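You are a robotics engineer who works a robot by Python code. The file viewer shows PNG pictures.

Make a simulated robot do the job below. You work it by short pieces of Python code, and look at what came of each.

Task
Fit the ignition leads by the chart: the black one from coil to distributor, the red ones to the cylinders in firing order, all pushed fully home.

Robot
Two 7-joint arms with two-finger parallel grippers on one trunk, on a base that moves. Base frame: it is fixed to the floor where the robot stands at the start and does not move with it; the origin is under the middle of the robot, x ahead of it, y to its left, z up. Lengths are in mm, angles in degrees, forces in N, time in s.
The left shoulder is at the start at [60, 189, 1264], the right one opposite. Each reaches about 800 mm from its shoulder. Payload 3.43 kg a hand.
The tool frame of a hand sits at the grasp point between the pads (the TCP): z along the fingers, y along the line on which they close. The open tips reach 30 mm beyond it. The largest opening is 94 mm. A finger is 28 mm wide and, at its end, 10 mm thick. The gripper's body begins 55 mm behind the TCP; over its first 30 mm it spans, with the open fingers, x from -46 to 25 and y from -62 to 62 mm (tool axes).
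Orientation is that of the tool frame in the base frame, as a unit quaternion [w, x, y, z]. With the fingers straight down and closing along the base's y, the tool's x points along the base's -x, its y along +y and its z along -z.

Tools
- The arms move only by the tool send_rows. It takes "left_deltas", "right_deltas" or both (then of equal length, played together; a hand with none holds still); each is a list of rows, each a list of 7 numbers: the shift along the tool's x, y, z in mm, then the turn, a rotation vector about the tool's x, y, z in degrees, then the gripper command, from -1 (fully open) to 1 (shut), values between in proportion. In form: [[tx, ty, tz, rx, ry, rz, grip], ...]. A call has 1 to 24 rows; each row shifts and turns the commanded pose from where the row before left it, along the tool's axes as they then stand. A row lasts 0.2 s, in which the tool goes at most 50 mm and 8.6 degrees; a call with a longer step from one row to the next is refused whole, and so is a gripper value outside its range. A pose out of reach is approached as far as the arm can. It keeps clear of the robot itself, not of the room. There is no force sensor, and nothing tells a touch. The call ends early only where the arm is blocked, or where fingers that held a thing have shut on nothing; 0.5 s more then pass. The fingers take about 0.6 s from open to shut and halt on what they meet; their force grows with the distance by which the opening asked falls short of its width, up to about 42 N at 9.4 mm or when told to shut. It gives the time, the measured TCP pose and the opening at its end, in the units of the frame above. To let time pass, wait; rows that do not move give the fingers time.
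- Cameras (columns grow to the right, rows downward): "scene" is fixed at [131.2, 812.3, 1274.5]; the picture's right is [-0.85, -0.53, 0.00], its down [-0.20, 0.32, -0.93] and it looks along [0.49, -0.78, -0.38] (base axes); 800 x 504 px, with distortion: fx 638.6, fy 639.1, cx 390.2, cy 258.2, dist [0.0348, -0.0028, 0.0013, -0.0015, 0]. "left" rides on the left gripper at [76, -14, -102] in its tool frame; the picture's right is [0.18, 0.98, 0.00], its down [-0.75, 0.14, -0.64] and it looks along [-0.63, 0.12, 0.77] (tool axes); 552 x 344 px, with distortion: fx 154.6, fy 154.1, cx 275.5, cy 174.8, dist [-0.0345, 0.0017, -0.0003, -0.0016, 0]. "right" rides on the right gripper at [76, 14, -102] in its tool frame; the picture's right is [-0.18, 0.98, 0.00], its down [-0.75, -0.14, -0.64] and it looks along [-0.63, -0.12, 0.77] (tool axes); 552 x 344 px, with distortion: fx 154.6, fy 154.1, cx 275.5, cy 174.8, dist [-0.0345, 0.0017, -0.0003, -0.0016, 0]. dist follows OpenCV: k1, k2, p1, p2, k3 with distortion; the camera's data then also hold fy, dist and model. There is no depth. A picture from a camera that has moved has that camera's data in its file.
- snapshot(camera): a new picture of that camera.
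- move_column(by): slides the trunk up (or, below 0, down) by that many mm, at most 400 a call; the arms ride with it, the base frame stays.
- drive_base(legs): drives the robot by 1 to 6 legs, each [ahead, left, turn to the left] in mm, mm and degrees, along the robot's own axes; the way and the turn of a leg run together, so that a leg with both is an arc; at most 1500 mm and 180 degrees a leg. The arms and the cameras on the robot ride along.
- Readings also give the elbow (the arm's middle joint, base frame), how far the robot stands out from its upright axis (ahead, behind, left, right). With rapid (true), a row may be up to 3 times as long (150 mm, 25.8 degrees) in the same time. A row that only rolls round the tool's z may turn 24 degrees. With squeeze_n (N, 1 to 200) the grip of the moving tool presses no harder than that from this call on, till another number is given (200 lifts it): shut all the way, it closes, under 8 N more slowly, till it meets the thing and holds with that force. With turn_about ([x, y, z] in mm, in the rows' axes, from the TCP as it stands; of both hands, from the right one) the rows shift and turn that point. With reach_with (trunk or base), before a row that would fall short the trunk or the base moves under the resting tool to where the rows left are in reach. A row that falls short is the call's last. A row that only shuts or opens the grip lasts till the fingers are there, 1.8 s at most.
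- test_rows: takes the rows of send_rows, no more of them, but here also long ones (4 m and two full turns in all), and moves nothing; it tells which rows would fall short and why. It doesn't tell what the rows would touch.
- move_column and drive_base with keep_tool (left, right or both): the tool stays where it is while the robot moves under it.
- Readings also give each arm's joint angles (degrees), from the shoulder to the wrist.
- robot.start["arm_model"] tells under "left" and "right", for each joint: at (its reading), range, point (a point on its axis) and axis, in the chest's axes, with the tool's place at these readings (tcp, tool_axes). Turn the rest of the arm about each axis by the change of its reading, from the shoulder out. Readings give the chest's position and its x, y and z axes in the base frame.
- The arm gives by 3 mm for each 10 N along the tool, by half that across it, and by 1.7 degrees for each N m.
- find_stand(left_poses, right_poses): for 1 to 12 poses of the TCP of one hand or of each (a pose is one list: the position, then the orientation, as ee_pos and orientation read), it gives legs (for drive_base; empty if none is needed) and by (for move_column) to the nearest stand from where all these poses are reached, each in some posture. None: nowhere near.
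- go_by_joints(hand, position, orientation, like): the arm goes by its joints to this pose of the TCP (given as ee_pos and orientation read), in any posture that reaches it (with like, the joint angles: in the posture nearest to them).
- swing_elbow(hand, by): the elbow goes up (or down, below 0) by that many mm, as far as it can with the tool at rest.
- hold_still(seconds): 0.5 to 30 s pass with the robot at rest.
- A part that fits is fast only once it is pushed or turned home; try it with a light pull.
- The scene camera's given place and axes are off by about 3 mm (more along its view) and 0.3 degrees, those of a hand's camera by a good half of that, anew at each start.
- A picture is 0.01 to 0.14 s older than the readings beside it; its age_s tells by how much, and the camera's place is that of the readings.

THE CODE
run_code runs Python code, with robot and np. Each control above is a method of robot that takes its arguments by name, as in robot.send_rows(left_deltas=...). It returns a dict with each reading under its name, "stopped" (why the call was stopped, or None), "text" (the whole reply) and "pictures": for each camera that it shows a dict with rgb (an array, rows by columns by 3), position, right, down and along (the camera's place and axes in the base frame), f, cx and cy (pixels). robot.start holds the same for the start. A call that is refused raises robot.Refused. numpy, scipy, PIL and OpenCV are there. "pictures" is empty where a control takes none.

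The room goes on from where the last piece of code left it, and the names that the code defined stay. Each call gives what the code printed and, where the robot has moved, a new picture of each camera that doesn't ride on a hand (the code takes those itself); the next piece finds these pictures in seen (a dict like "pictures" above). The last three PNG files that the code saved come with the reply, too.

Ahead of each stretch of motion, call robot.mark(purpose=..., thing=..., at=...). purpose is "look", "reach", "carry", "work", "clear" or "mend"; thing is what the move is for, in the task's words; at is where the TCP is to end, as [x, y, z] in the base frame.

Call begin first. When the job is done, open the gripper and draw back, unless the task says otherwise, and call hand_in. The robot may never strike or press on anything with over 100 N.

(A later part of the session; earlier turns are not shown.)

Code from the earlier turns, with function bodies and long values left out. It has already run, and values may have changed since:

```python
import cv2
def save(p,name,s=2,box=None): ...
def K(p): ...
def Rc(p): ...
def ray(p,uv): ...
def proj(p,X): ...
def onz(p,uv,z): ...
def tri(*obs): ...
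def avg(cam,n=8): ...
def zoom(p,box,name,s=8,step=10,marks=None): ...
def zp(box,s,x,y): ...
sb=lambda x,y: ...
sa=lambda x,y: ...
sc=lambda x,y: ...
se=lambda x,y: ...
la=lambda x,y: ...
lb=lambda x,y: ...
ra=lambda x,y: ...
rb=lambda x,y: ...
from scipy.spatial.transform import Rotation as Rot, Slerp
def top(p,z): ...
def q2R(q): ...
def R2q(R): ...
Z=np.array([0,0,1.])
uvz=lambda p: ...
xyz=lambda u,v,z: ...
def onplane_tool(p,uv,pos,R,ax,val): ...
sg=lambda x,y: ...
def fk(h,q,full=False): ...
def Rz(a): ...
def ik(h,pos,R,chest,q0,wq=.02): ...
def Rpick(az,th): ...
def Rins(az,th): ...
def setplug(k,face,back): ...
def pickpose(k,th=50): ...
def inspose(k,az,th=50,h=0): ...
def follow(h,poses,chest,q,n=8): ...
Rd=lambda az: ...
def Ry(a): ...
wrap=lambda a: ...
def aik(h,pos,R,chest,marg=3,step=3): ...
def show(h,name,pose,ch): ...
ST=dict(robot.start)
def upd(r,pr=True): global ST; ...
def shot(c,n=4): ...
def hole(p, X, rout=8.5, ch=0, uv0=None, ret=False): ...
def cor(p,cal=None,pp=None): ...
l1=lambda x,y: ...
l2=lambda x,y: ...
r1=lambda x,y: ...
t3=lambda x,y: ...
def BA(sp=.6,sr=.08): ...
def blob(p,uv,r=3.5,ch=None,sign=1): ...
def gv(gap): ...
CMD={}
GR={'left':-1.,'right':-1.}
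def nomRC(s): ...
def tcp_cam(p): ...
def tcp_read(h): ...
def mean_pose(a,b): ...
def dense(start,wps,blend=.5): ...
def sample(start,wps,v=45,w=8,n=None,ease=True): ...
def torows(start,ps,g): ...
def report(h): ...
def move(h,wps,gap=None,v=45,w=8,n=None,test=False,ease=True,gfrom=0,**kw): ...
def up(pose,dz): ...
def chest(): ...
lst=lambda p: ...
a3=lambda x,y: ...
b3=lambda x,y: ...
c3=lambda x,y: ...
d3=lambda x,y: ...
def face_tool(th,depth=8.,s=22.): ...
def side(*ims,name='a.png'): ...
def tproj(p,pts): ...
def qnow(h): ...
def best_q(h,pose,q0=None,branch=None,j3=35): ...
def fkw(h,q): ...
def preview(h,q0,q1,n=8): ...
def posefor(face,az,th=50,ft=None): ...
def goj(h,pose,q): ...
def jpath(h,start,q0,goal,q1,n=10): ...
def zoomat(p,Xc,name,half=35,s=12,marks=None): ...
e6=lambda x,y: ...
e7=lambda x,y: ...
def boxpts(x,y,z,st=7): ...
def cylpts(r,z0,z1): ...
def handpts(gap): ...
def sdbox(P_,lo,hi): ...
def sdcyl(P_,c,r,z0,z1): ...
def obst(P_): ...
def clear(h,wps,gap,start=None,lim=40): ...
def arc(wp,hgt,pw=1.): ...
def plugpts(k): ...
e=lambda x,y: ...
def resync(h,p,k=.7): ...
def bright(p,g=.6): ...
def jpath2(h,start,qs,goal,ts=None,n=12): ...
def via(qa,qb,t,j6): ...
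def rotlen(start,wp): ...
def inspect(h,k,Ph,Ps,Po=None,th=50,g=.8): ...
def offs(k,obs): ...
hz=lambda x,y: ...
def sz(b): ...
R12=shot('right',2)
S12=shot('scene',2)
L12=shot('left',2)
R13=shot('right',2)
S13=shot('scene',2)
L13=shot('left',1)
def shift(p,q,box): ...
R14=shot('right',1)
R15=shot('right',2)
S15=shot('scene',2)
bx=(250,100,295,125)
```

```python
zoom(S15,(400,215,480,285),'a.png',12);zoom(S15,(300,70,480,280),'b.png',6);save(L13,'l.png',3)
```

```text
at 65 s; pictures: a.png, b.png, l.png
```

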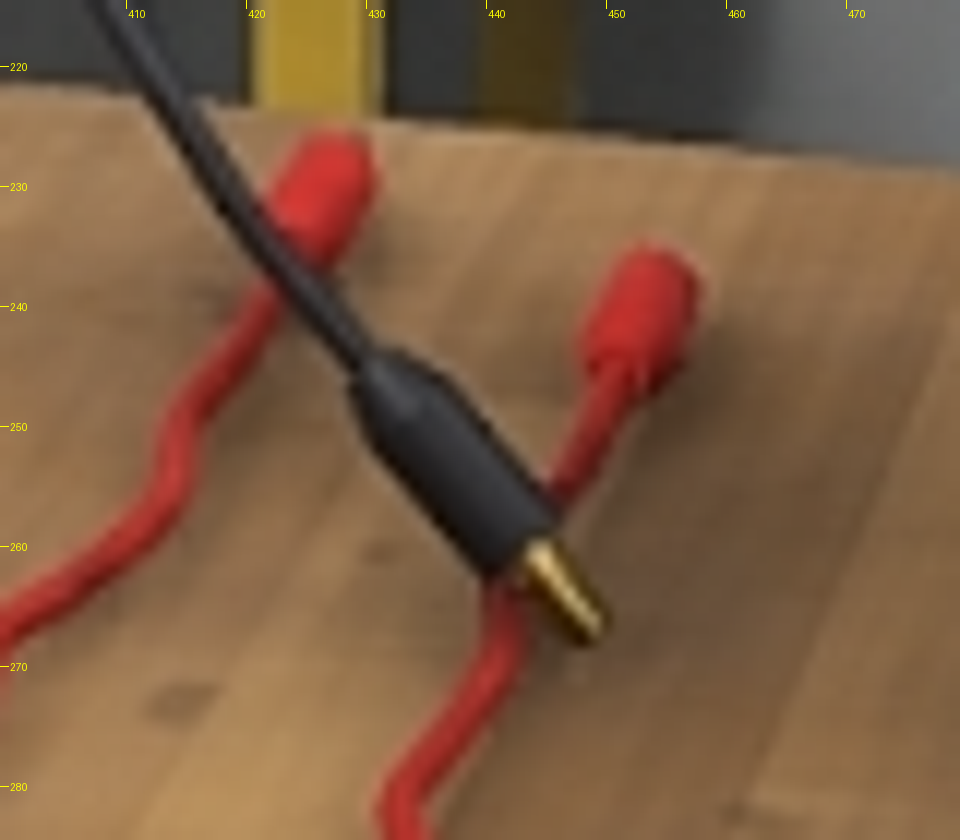

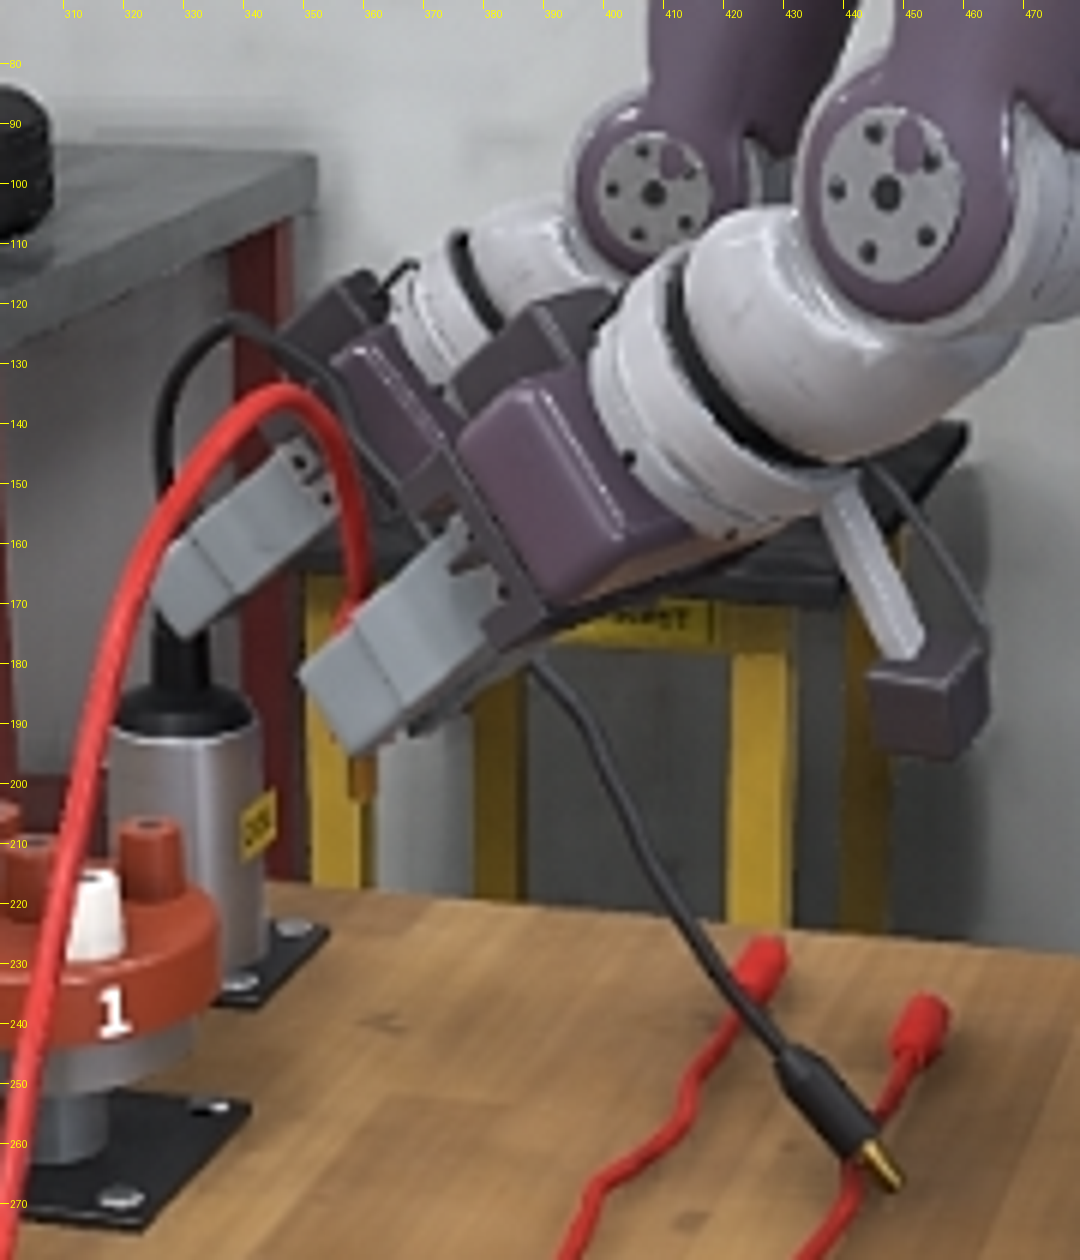

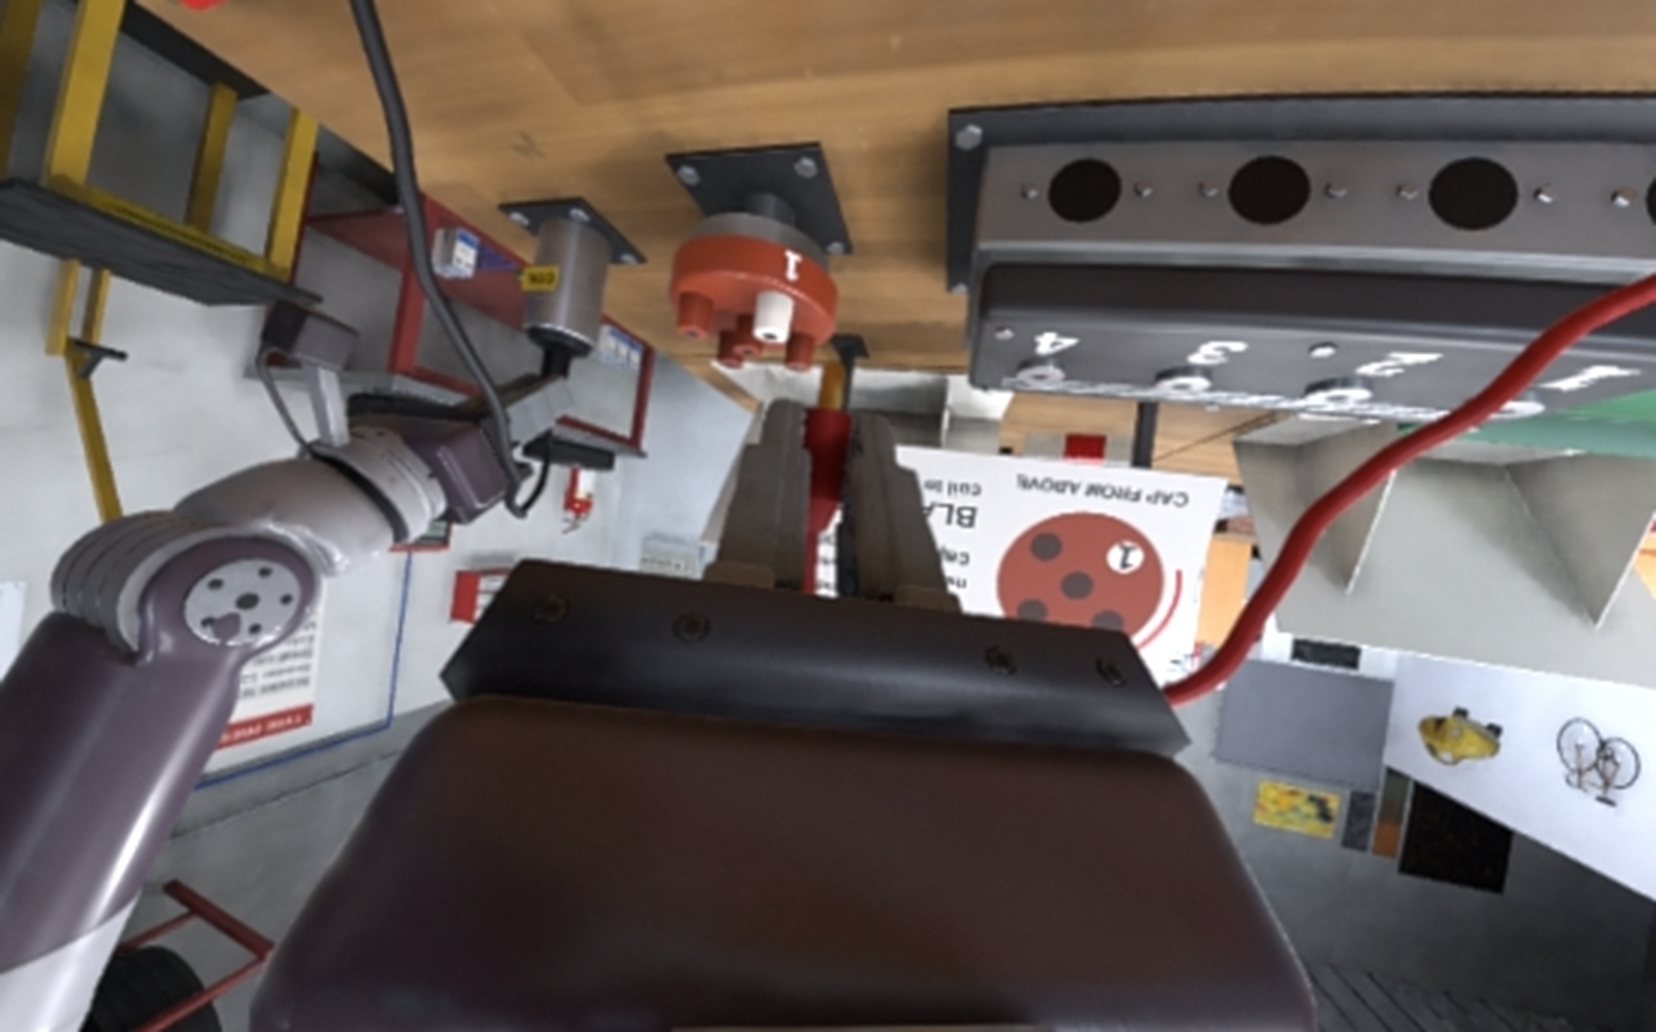

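```python
Sc=cor(S15);k_=lambda x,y:zp((400,215),12,x,y)
tip=onz(Sc,k_(592,636),804.5);print(tip,uvz(tip))
o,d=ray(Sc,k_(365,362));tt=np.linspace(1000,1400,4001);dd=np.linalg.norm(o+tt[:,None]*d-tip,axis=1);print(dd.min())
for i in np.where(np.diff(np.sign(dd-56)))[0]: b=o+tt[i]*d;print(uvz(b),np.round(uvz(tip-b)/56,2).tolist())
print(uvz(tri((Sc,zp((300,70),6,232,318)),(cor(L13),t3(518,513)))[0]))
for q in[(360,0),(395,130),(425,270)]:
    best=min([tri((Sc,zp((300,70),6,*(np.array(a)*(1-t)+np.array(b)*t))),(cor(L13),t3(*q))) for a,b in[((535,665),(590,730)),((590,730),(660,880)),((660,880),(785,1050))] for t in np.linspace(0,1,40)],key=lambda x:x[1][0]);print(uvz(best[0]),best[1])
T,R=CMD['right']
r1=(T+xyz(-45,-2,8),R);over=(xyz(555,-410,955),Rins(-5,0))
wp=[r1,(T+xyz(-130,-10,25),Rins(10,35)),over]
clear('right',wp,36);move('right',wp,gap=36,test=True)
```

```text
[ 613.9 -169.5  804.5] [ 542.8 -333.1  804.5]
54.92674449780357
[ 579.1 -330.3  847.1] [-0.65, -0.05, -0.76]
[ 583.3 -350.2  839.2] [-0.72, 0.31, -0.62]
[ 796.8 -454.4 1037.4]
[ 604.9 -333.9  879. ] [0.0, 0.0]
[ 626.  -345.8  900.6] [0.3, 0.3]
[ 648.8 -355.3  937.8] [0.1, 0.1]
{'coil': (11.8, 'fing', '1/20')}
9 right hand would fall short: row 7 (row 7: joint 4 at its end (1 is at the shoulder); short by 13.0 mm and 4.0 degrees; another posture of the arm reaches the last pose; with reach_with the robot looks for a place from which the rows are in reach)
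at 68 s; pictures: scene
```

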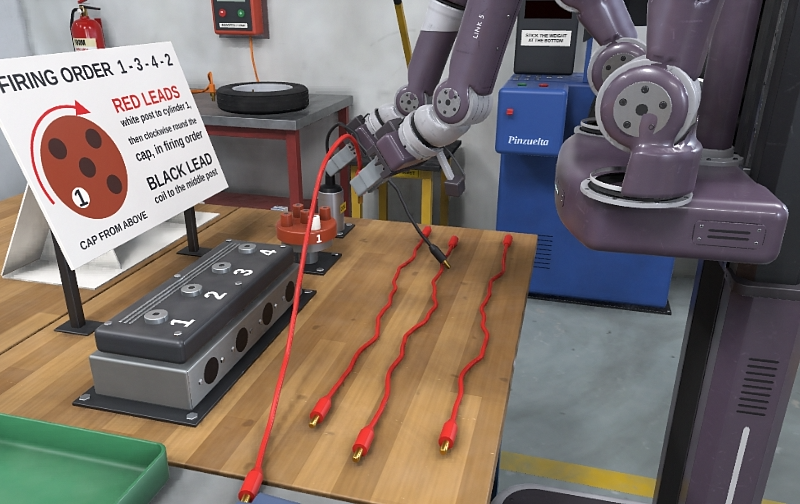

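```python
def pick3(face,a,th=50,ft=None,yhint=None):
    a=np.array(a)/np.linalg.norm(a);n=Z-a[2]*a;n/=np.linalg.norm(n)
    if yhint is not None: n=Rot.from_rotvec(a*np.radians(yhint)).apply(n)
    t=np.radians(th);z=np.cos(t)*a-np.sin(t)*n;x=np.sin(t)*a+np.cos(t)*n;R=np.array([x,np.cross(z,x),z]).T
    return np.array(face)-R@(face_tool(th)[0] if ft is None else ft),R
ak=xyz(-.68,.08,-.72);ak/=np.linalg.norm(ak);gk=pick3(tip-16*ak,ak)
pre=(gk[0]+xyz(-8,0,62),gk[1])
qa=best_q('right',r1,branch=-1,j3=40);qb=best_q('right',pre,qa,1,j3=60);print(qa,qb)
for j6m in(12,):
    m=(xyz(640,-445,965),Rins(16.1+2,8));qm=best_q('right',m,qa,1,j3=55);print(qm)
    wp=[r1,m,pre]
    clear('right',wp,36);move('right',wp+[gk],gap=36,test=True)
```

```text
[  4.1  22.4  38.  104.1   0.1 -34.6  -0.1] [-24.5  -1.   60.  101.  -14.1  14.9  46.8]
[ 0.4  1.3 53.  92.2  0.1 25.4 -0.4]
{'coil': (11.6, 'fing', '1/25')}
13 every row is in reach
at 68 s; pictures: scene
```

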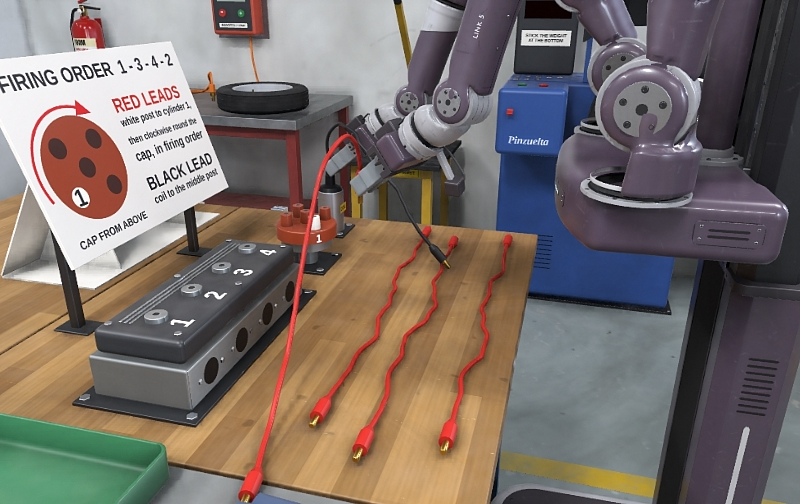

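```python
robot.mark(purpose='clear',thing='black lead, coil end',at=lst(r1[0]))
move('right',[up(CMD['right'],-1)],gap=36,n=2)
robot.mark(purpose='reach',thing='black lead, distributor end',at=lst(gk[0]))
move('right',wp,v=40)
R16=shot('right',2);S16=shot('scene',2);L16=shot('left',1);print(tcp_cam(R16)[0]-CMD['right'][0])
save(R16,'r.png',3);side(zoom(S16,(400,215,480,285),None,10),zoom(bright(S16),(305,135,355,205),None,10));zoom(bright(R16),(220,80,340,200),'b.png',9,marks=proj(cor(R16),[tip,tip-16*ak,tip-56*ak]));
```

```text
right t 68.5 pos [ 900.6 -231.4  955. ] err [-2.1 -2.   0.9] rot [-0.2 -0.1 -0.2] gap 36.4 q [3.8, 29.8, 34.2, 95.7, 0.3, -29.7, -0.2] chest 1153.4
right t 71.7 pos [ 620.2 -171.6  918.4] err [-1.6 -2.4  2. ] rot [ 0.3 -0.2 -0.3] gap 36.4 q [-24.8, 8.2, 45.9, 111.3, -23.0, 9.9, 55.8] chest 1152.1
[-2.  -2.3  1.5]
at 75 s; pictures: scene, r.png, a.png, b.png
```

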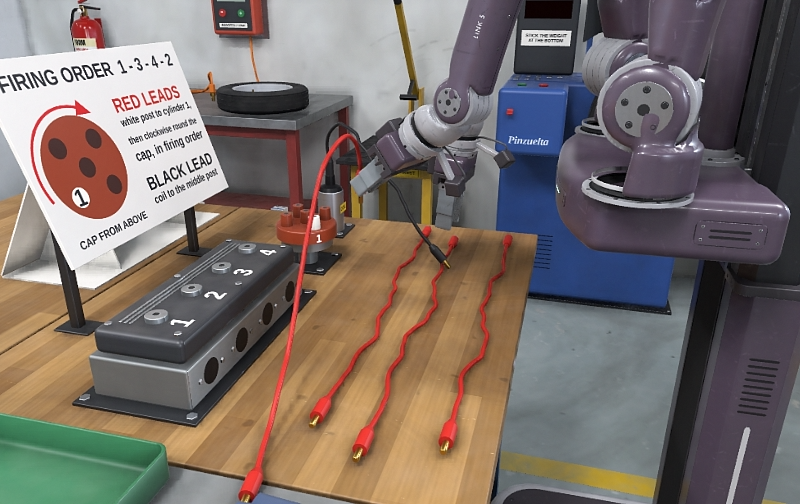

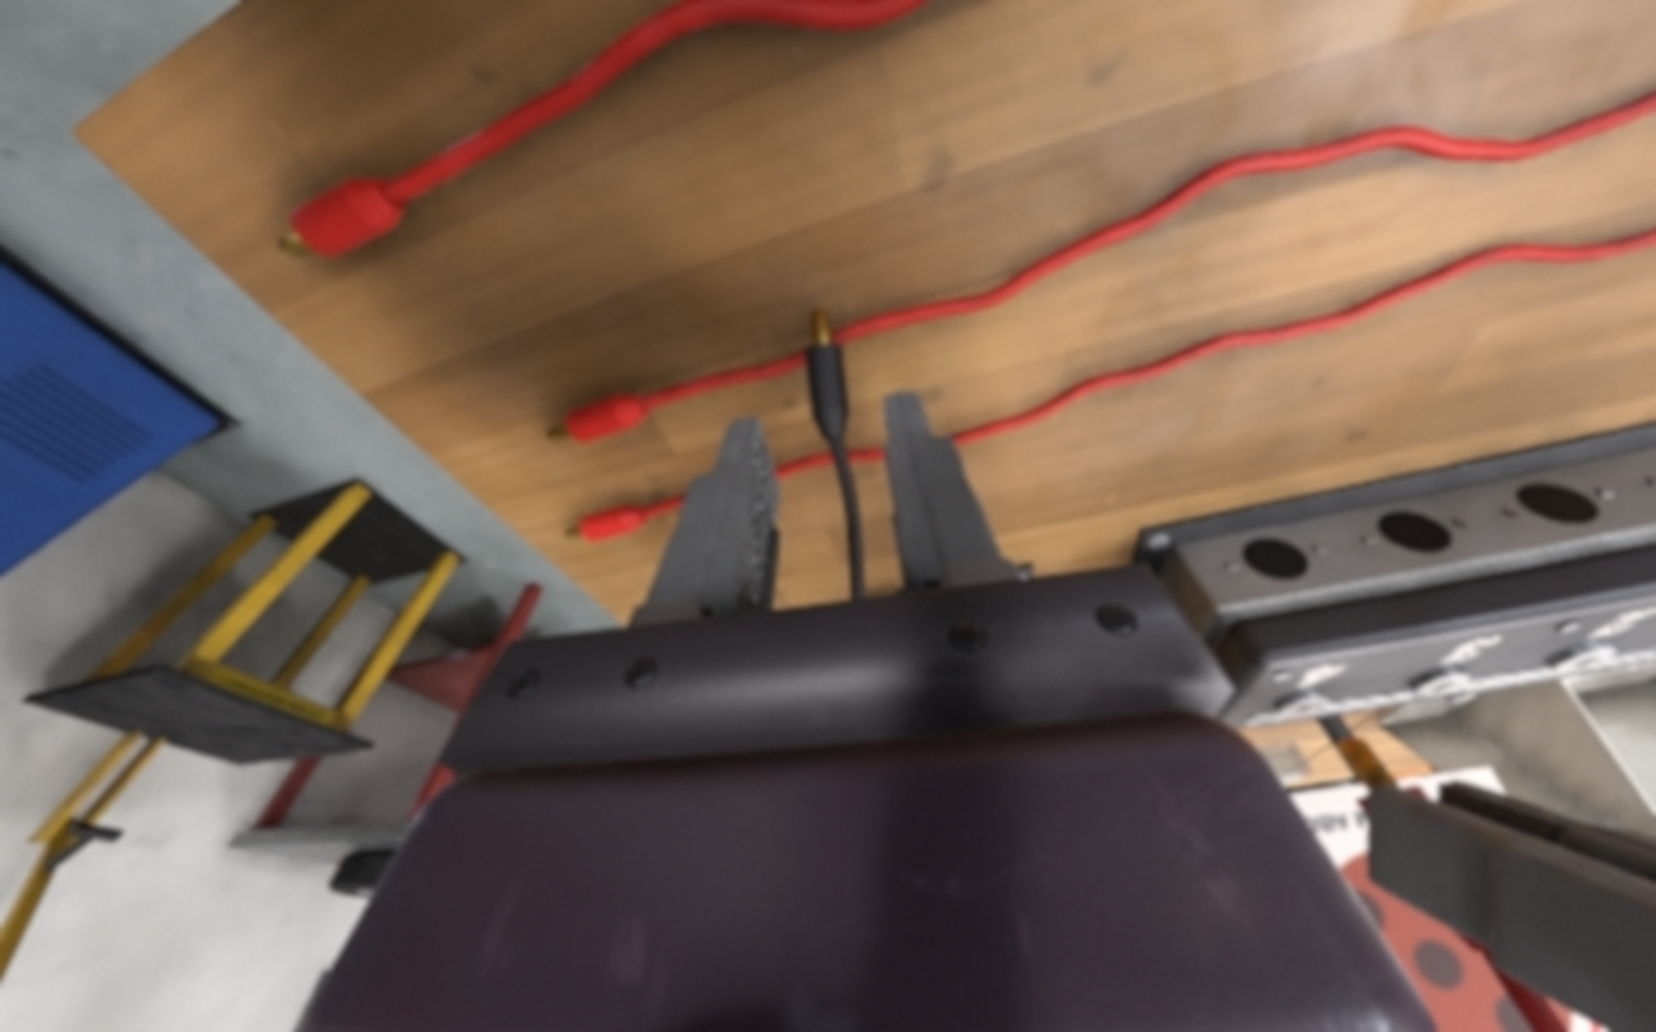

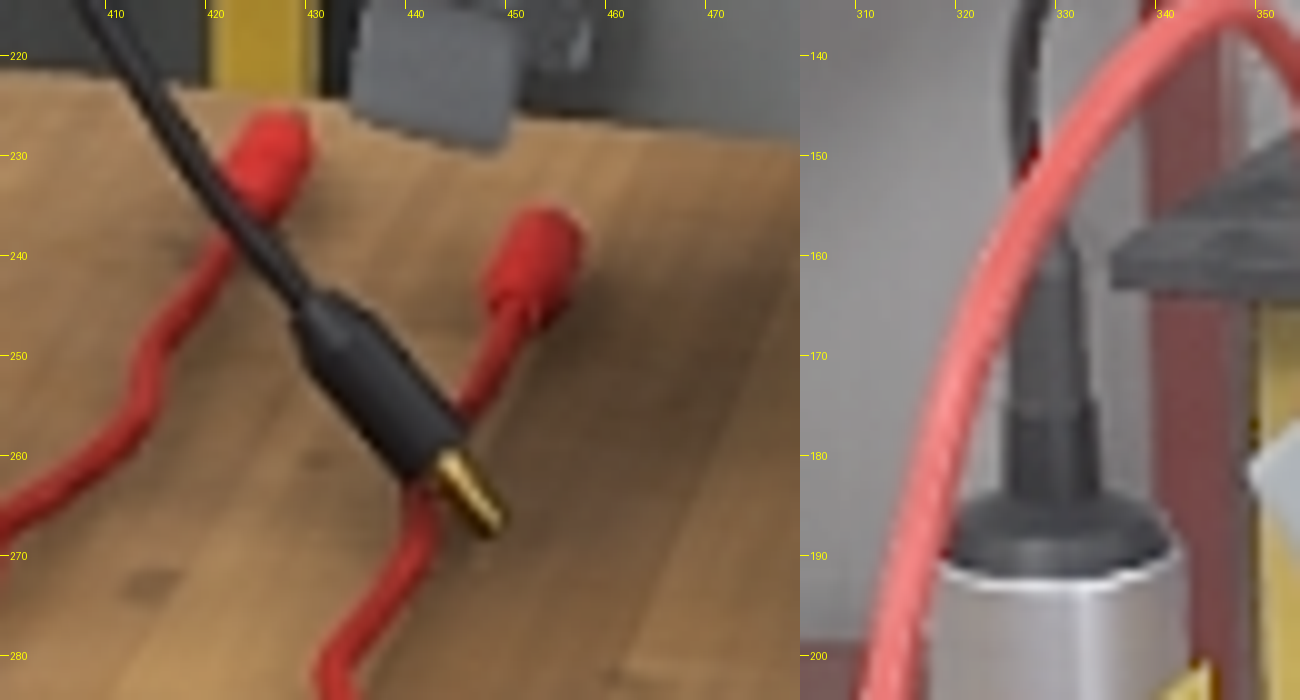

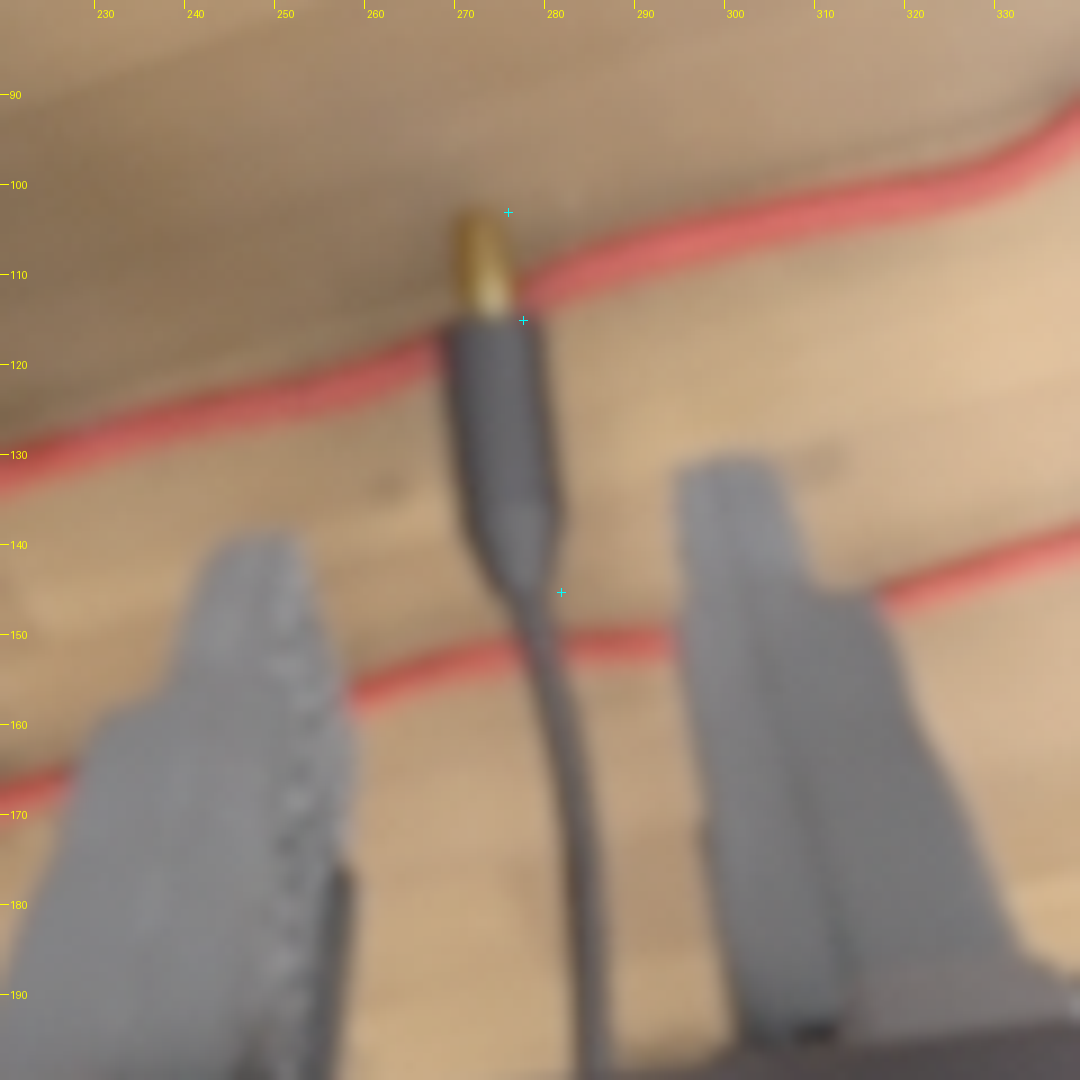

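```python
k_=lambda x,y:zp((400,215),10,x,y);e=lambda x,y:zp((220,80),9,x,y);pc=cor(R16)
pts=[tri((Sc,k_(*a)),(pc,e(*b))) for a,b in[((494,529),(477,208)),((442,455),(491,320)),((303,303),(527,600))]];print(pts)
t_,f_,b_=[p[0] for p in pts];ak=(t_+f_)/2-b_;ak/=np.linalg.norm(ak);print(uvz(ak).round(2).tolist(),np.linalg.norm(t_-f_),np.linalg.norm(f_-b_))
resync('right',R16,.9)
gk=pick3((f_+t_-16*ak+b_+41*ak)/3,ak)
move('right',[gk],v=20)
R17=shot('right',2);S17=shot('scene',2)
f,a=face_tool(50);T,R=CMD['right']
side(zoom(bright(R17),(235,100,315,195),None,8,marks=tproj(R17,[f,f+16*a,f-40*a])),zoomat(S17,T+R@f,None,35,10,[T+R@x for x in[f,f+16*a,f-40*a]]))
```

```text
[(array([ 614.9, -173.8,  802.5]), [1.0, 1.0]), (array([ 625.6, -172.2,  815.6]), [0.8, 0.8]), (array([ 654.7, -168.1,  842. ]), [0.5, 0.5])]
[-0.72, 0.1, -0.69] 17.04190784489106 39.51166148122286
right t 78.4 pos [ 631.9 -168.6  851.6] err [-0.5  2.7 -0.7] rot [-0.1  0.2  0.2] gap 36.4 q [-22.0, 23.4, 46.5, 102.7, -20.4, 4.8, 52.7] chest 1152.1
at 81 s; pictures: scene, a.png
```

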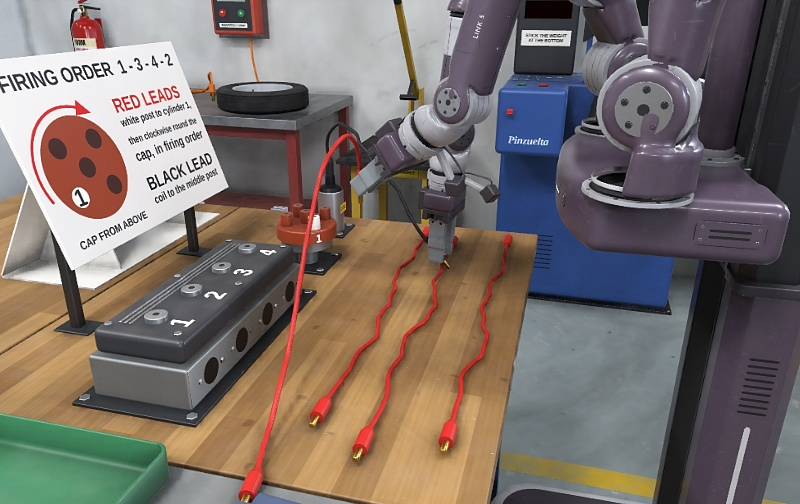

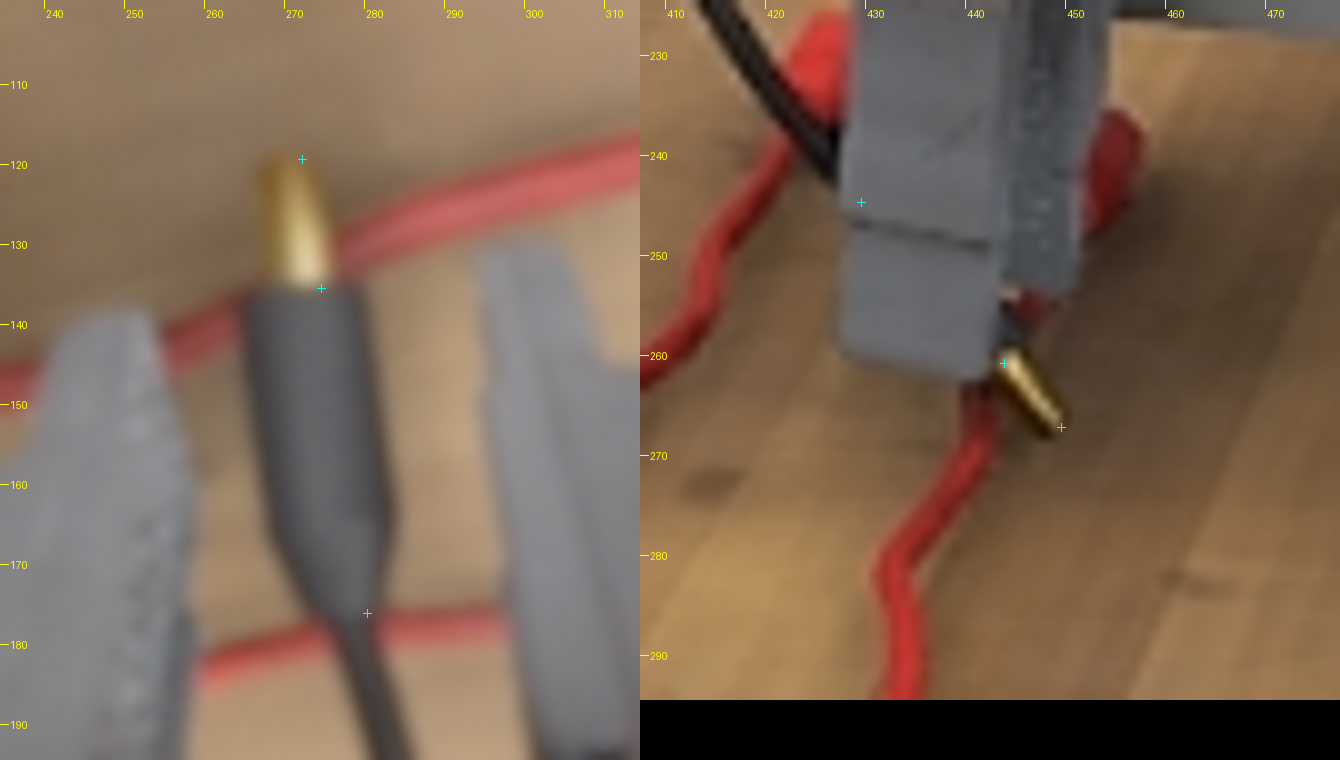

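```python
resync('right',R17,.6)
T,R=CMD['right'];hov=inspose('PC',33,h=24)
print(best_q('right',hov,None,-1))
wp=[(T+xyz(20,-3,45),Rins(26,0)),(T+xyz(70,-2,100),Rins(36,12)),(up(hov,18)[0]+xyz(-35,-10,0),Rins(34,46)),hov]
clear('right',wp,17);move('right',wp+[up(hov,-38)],test=True)
```

```text
[-15.4  28.4  36.5  92.    0.9 -27.1  -0.5]
{'table': (24.5, 'fing', '1/23'), 'posts': (26.1, 'fing', '23/23')}
12 every row is in reach
at 85 s; pictures: scene
```

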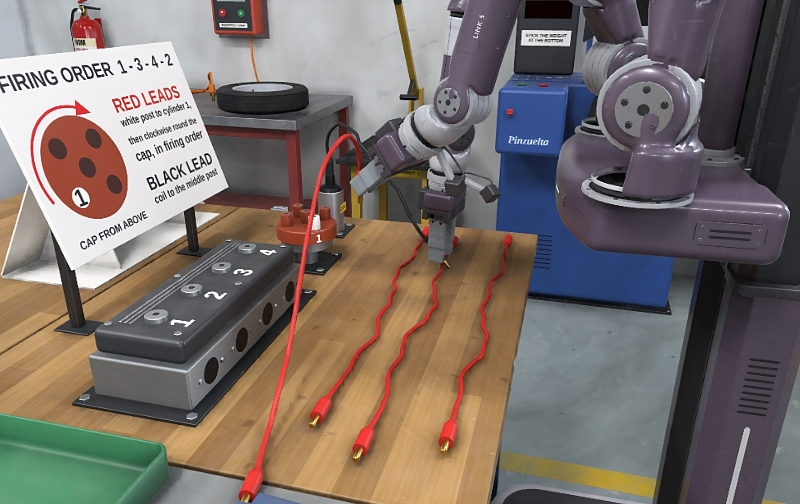

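```python
move('right',[CMD['right']],gap=0,n=1)
if 14<ST['right_finger_gap']<17:
    robot.mark(purpose='carry',thing='black lead, distributor end',at=lst(hov[0]))
    move('right',wp,v=36)
R18=shot('right',2);S18=shot('scene',3);L18=shot('left',2);print(tcp_cam(R18)[0]-CMD['right'][0])
save(R18,'r.png',3);inspect('right','PC',R18,S18,L18)
```

```text
right t 85.1 pos [ 633.1 -167.7  851.8] err [ 1.   2.  -0.1] rot [-0.1  0.1  0.1] gap 14.9 q [-22.0, 23.6, 46.1, 102.9, -20.2, 4.8, 52.4] chest 1152.1
right t 88.3 pos [803.7 -95.3 977.6] err [-33.3 -25.4  17.2] rot [-0.9  6.1 -0.7] gap 14.2 q [-14.5, -5.4, 79.1, 67.7, -10.3, -5.4, 9.2] chest 1145.3
[-34.8 -25.5  17.7]
scene box 283 179
at 93 s; pictures: scene, r.png, a.png, b.png
```

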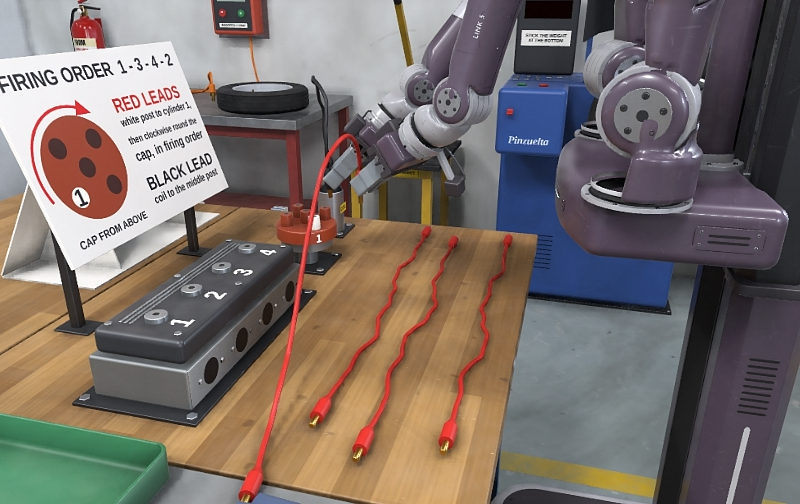

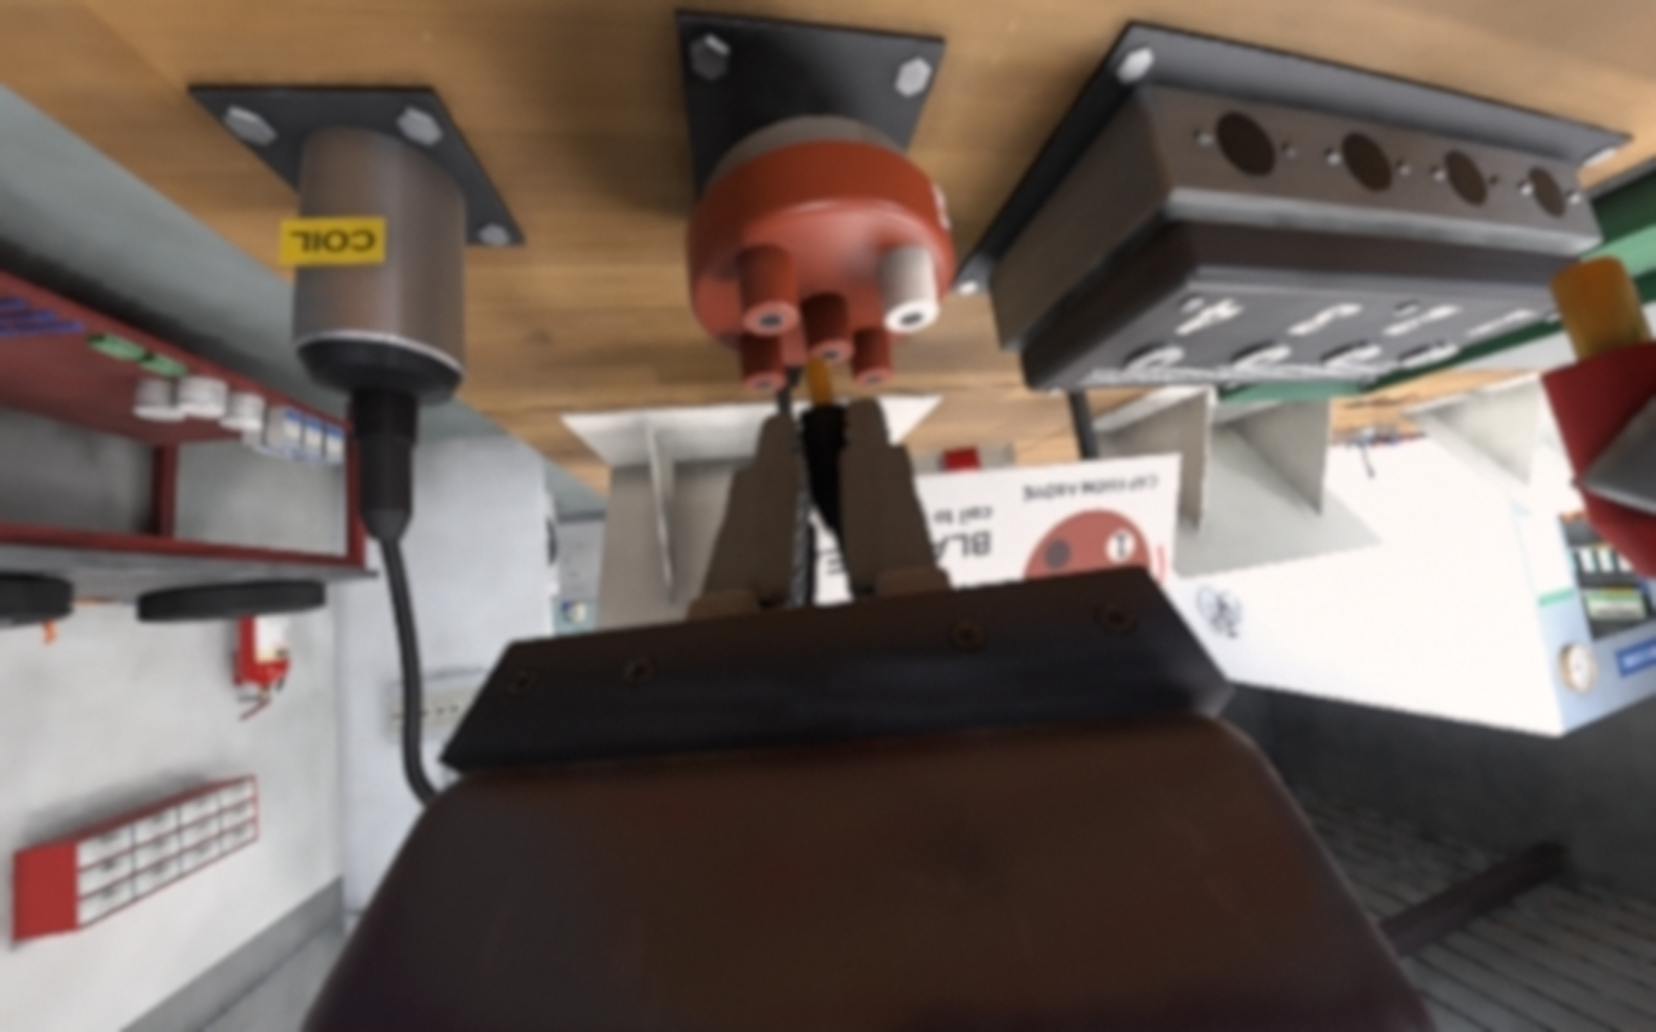

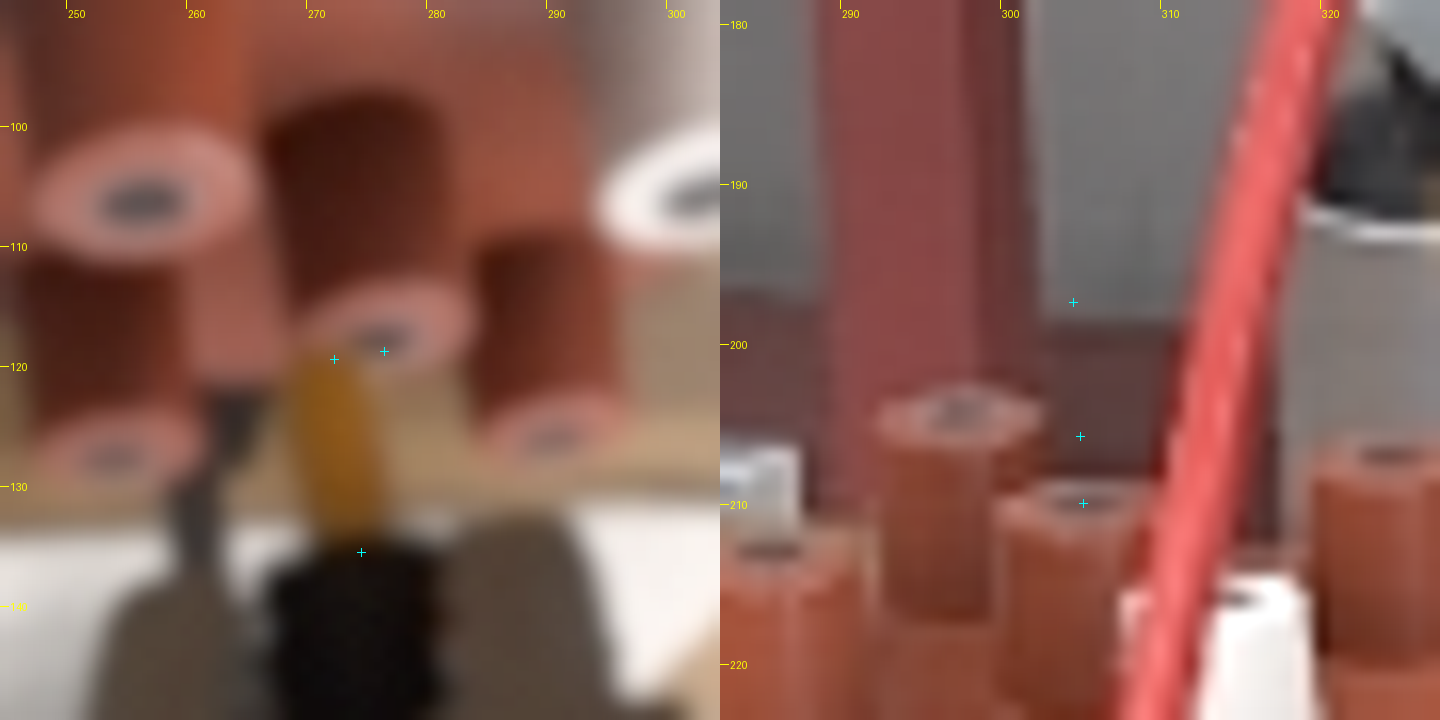

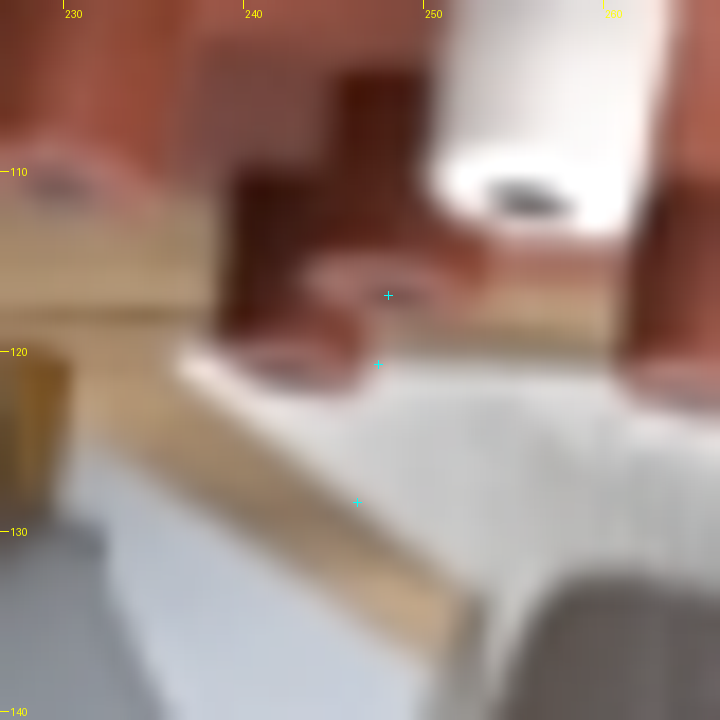

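```python
print(ST['text'])
ps=sample((T,R),wp,36,8)
for p,R_ in ps[-4:]: print(p,np.degrees(Rot.from_matrix(R_.T@tcp_read('right')[1]).as_rotvec()))
save(L18,'l.png',3)
```

```text
time_s: 88.3
left_ee_pos: [667.2, 2.5, 1007.1]
left_orientation: [0.423, 0.038, 0.905, -0.017]
left_finger_gap: 15.6
left_joint angles: [-13.6, -5.7, 52.0, 117.1, -13.0, -33.9, 4.7]
left_elbow: [401.5, 6.6, 1388.1]
right_ee_pos: [803.7, -95.3, 977.6]
right_orientation: [0.357, -0.272, 0.887, 0.11]
right_finger_gap: 14.2
right_joint angles: [-14.5, -5.4, 79.1, 67.7, -10.3, -5.4, 9.2]
right_elbow: [519.0, -280.6, 1318.0]
right hand out of reach, approached as far as the arm can: row 10 (row 10: joint 3 at its end (1 is at the shoulder); short by 29.0 mm and 4.0 degrees)
right joints allow a turn about the tool's z of: [170.0, -330.0]
trunk travel left (down, up): [-718.0, 272.0]
robot x, y, heading: [278.2, -205.2, 18.1]
stands out: [564.0, 239.0, 268.0, 269.0]
chest position: [280.4, -199.7, 1145.3]
chest axes: [[0.9501, 0.3119, -0.001], [-0.3119, 0.9501, 0.0], [0.0009, 0.0003, 1.0]]
[ 770.  -112.4  975.5] [ 0.2 -8.4  0.5]
[796.3 -95.3 978.2] [-0.  -0.6  0.1]
[824.2 -77.9 969.8] [-0.6  4.6 -0.5]
[837.  -69.9 960.4] [-0.9  6.1 -0.7]
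at 93 s; pictures: l.png
```

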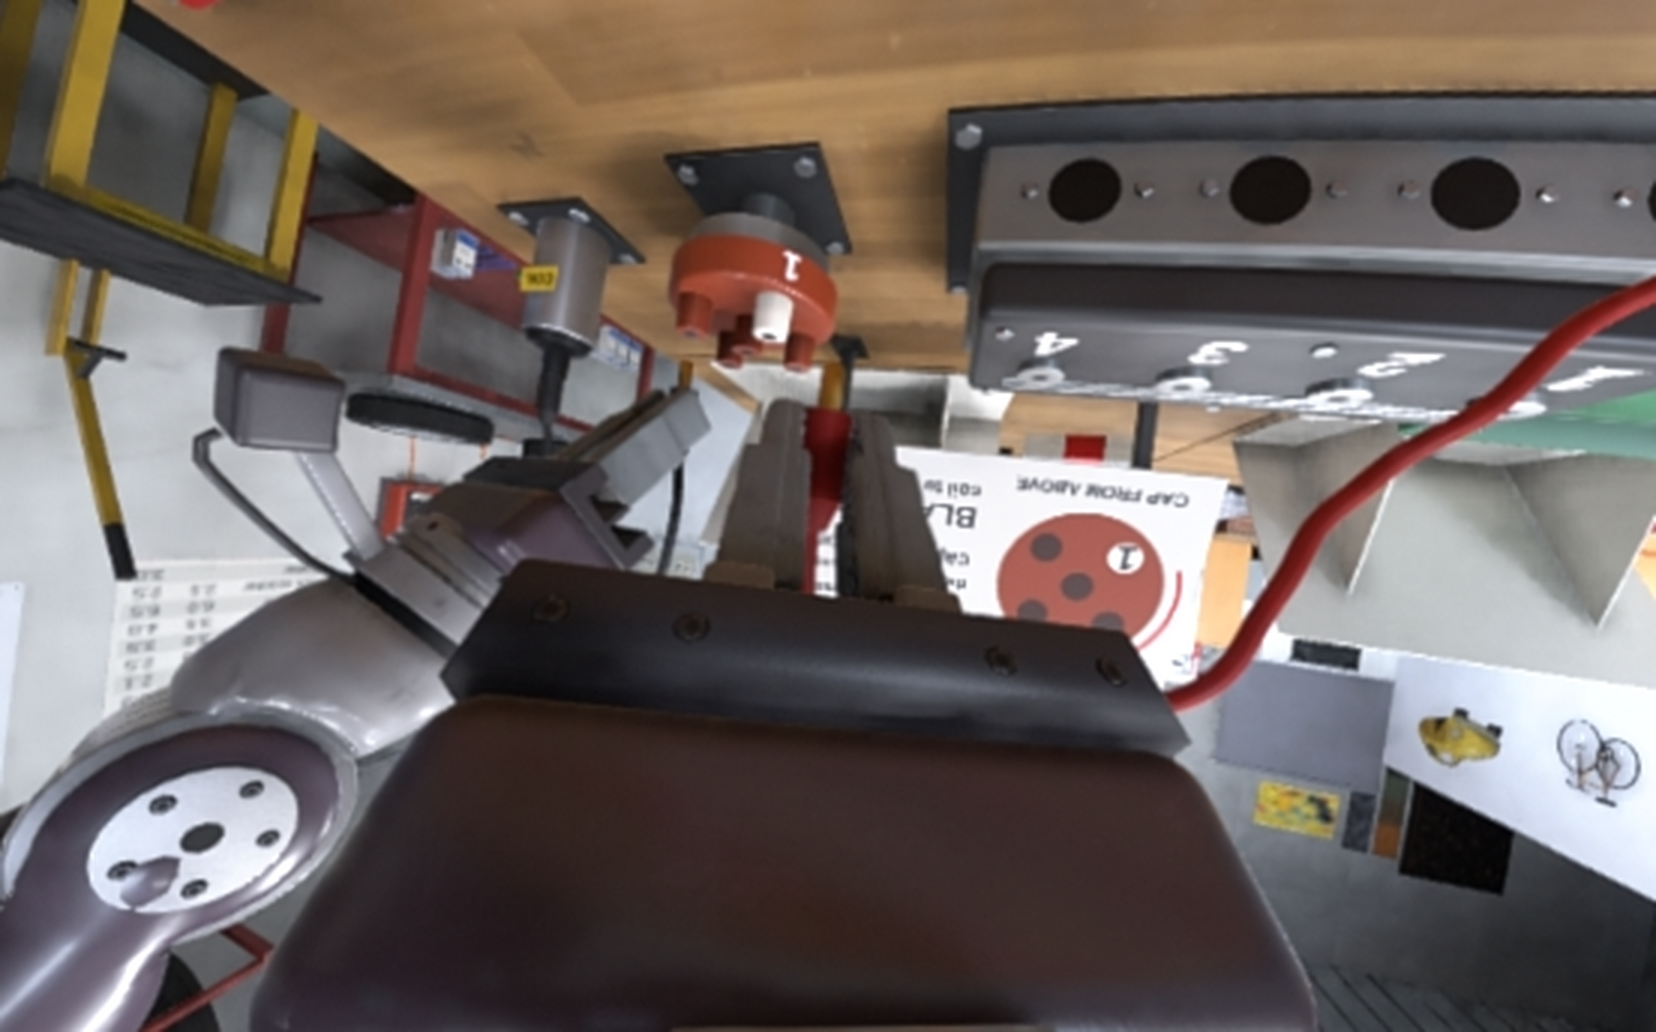

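```python
def move(h,wps,gap=None,v=45,w=8,n=None,test=False,ease=True,gfrom=0,then=None,pre=True,**kw):
    ps=sample(CMD[h],wps,v,w,n,ease);g=GR[h] if gap is None else gv(gap)
    rows=torows(CMD[h],ps,[GR[h] if i<gfrom else g for i in range(len(ps))])
    if test:
        if then: rows=rows+torows(ps[-1],then,g)
        if len(rows)>24: print('too long',len(rows));rows=rows[:24]
        t=robot.test_rows(**{h+'_deltas':rows})['text'];print(len(ps),t);return 'every row is in reach' in t
    if pre and len(rows)>4:
        t=robot.test_rows(**{h+'_deltas':rows[:24]})['text']
        if 'every row is in reach' not in t: print('NOT SENT',t);return False
    for i in range(0,len(rows),24):
        r=upd(robot.send_rows(**{h+'_deltas':rows[i:i+24]},**kw),False)
        if r['stopped'] or 'out of reach' in r['text']: print('STOPPED',r['text']);CMD[h]=tcp_read(h);GR[h]=g;return False
    CMD[h]=ps[-1];GR[h]=g;report(h);return True
CMD['right']=mean_pose(tcp_cam(R18),tcp_read('right'))
if move('right',[hov],v=25,test=True,then=[up(hov,-38)]):
    move('right',[hov],v=25)
    R19=shot('right',2);S19=shot('scene',3);L19=shot('left',2);print(tcp_cam(R19)[0]-CMD['right'][0])
    inspect('right','PC',R19,S19,L19);f,a=face_tool(50);T,R=mean_pose(tcp_cam(R19),tcp_read('right'))
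    m=[T+R@x for x in[f,f+16*a,f-40*a]];side(zoomat(S19,T+R@f,None,35,10,m),zoomat(L19,T+R@f,None,35,10,m),name='c.png')
```

```text
3 every row is in reach
right t 95.7 pos [838.2 -71.  958.4] err [ 1.2 -1.1 -2. ] rot [ 0.1  0.1 -0.1] gap 14.2 q [-15.4, 6.3, 78.2, 57.9, 2.6, -12.4, -2.2] chest 1145.2
[ 1.7 -0.6 -1.5]
scene box 283 179
at 100 s; pictures: scene, a.png, b.png, c.png
```

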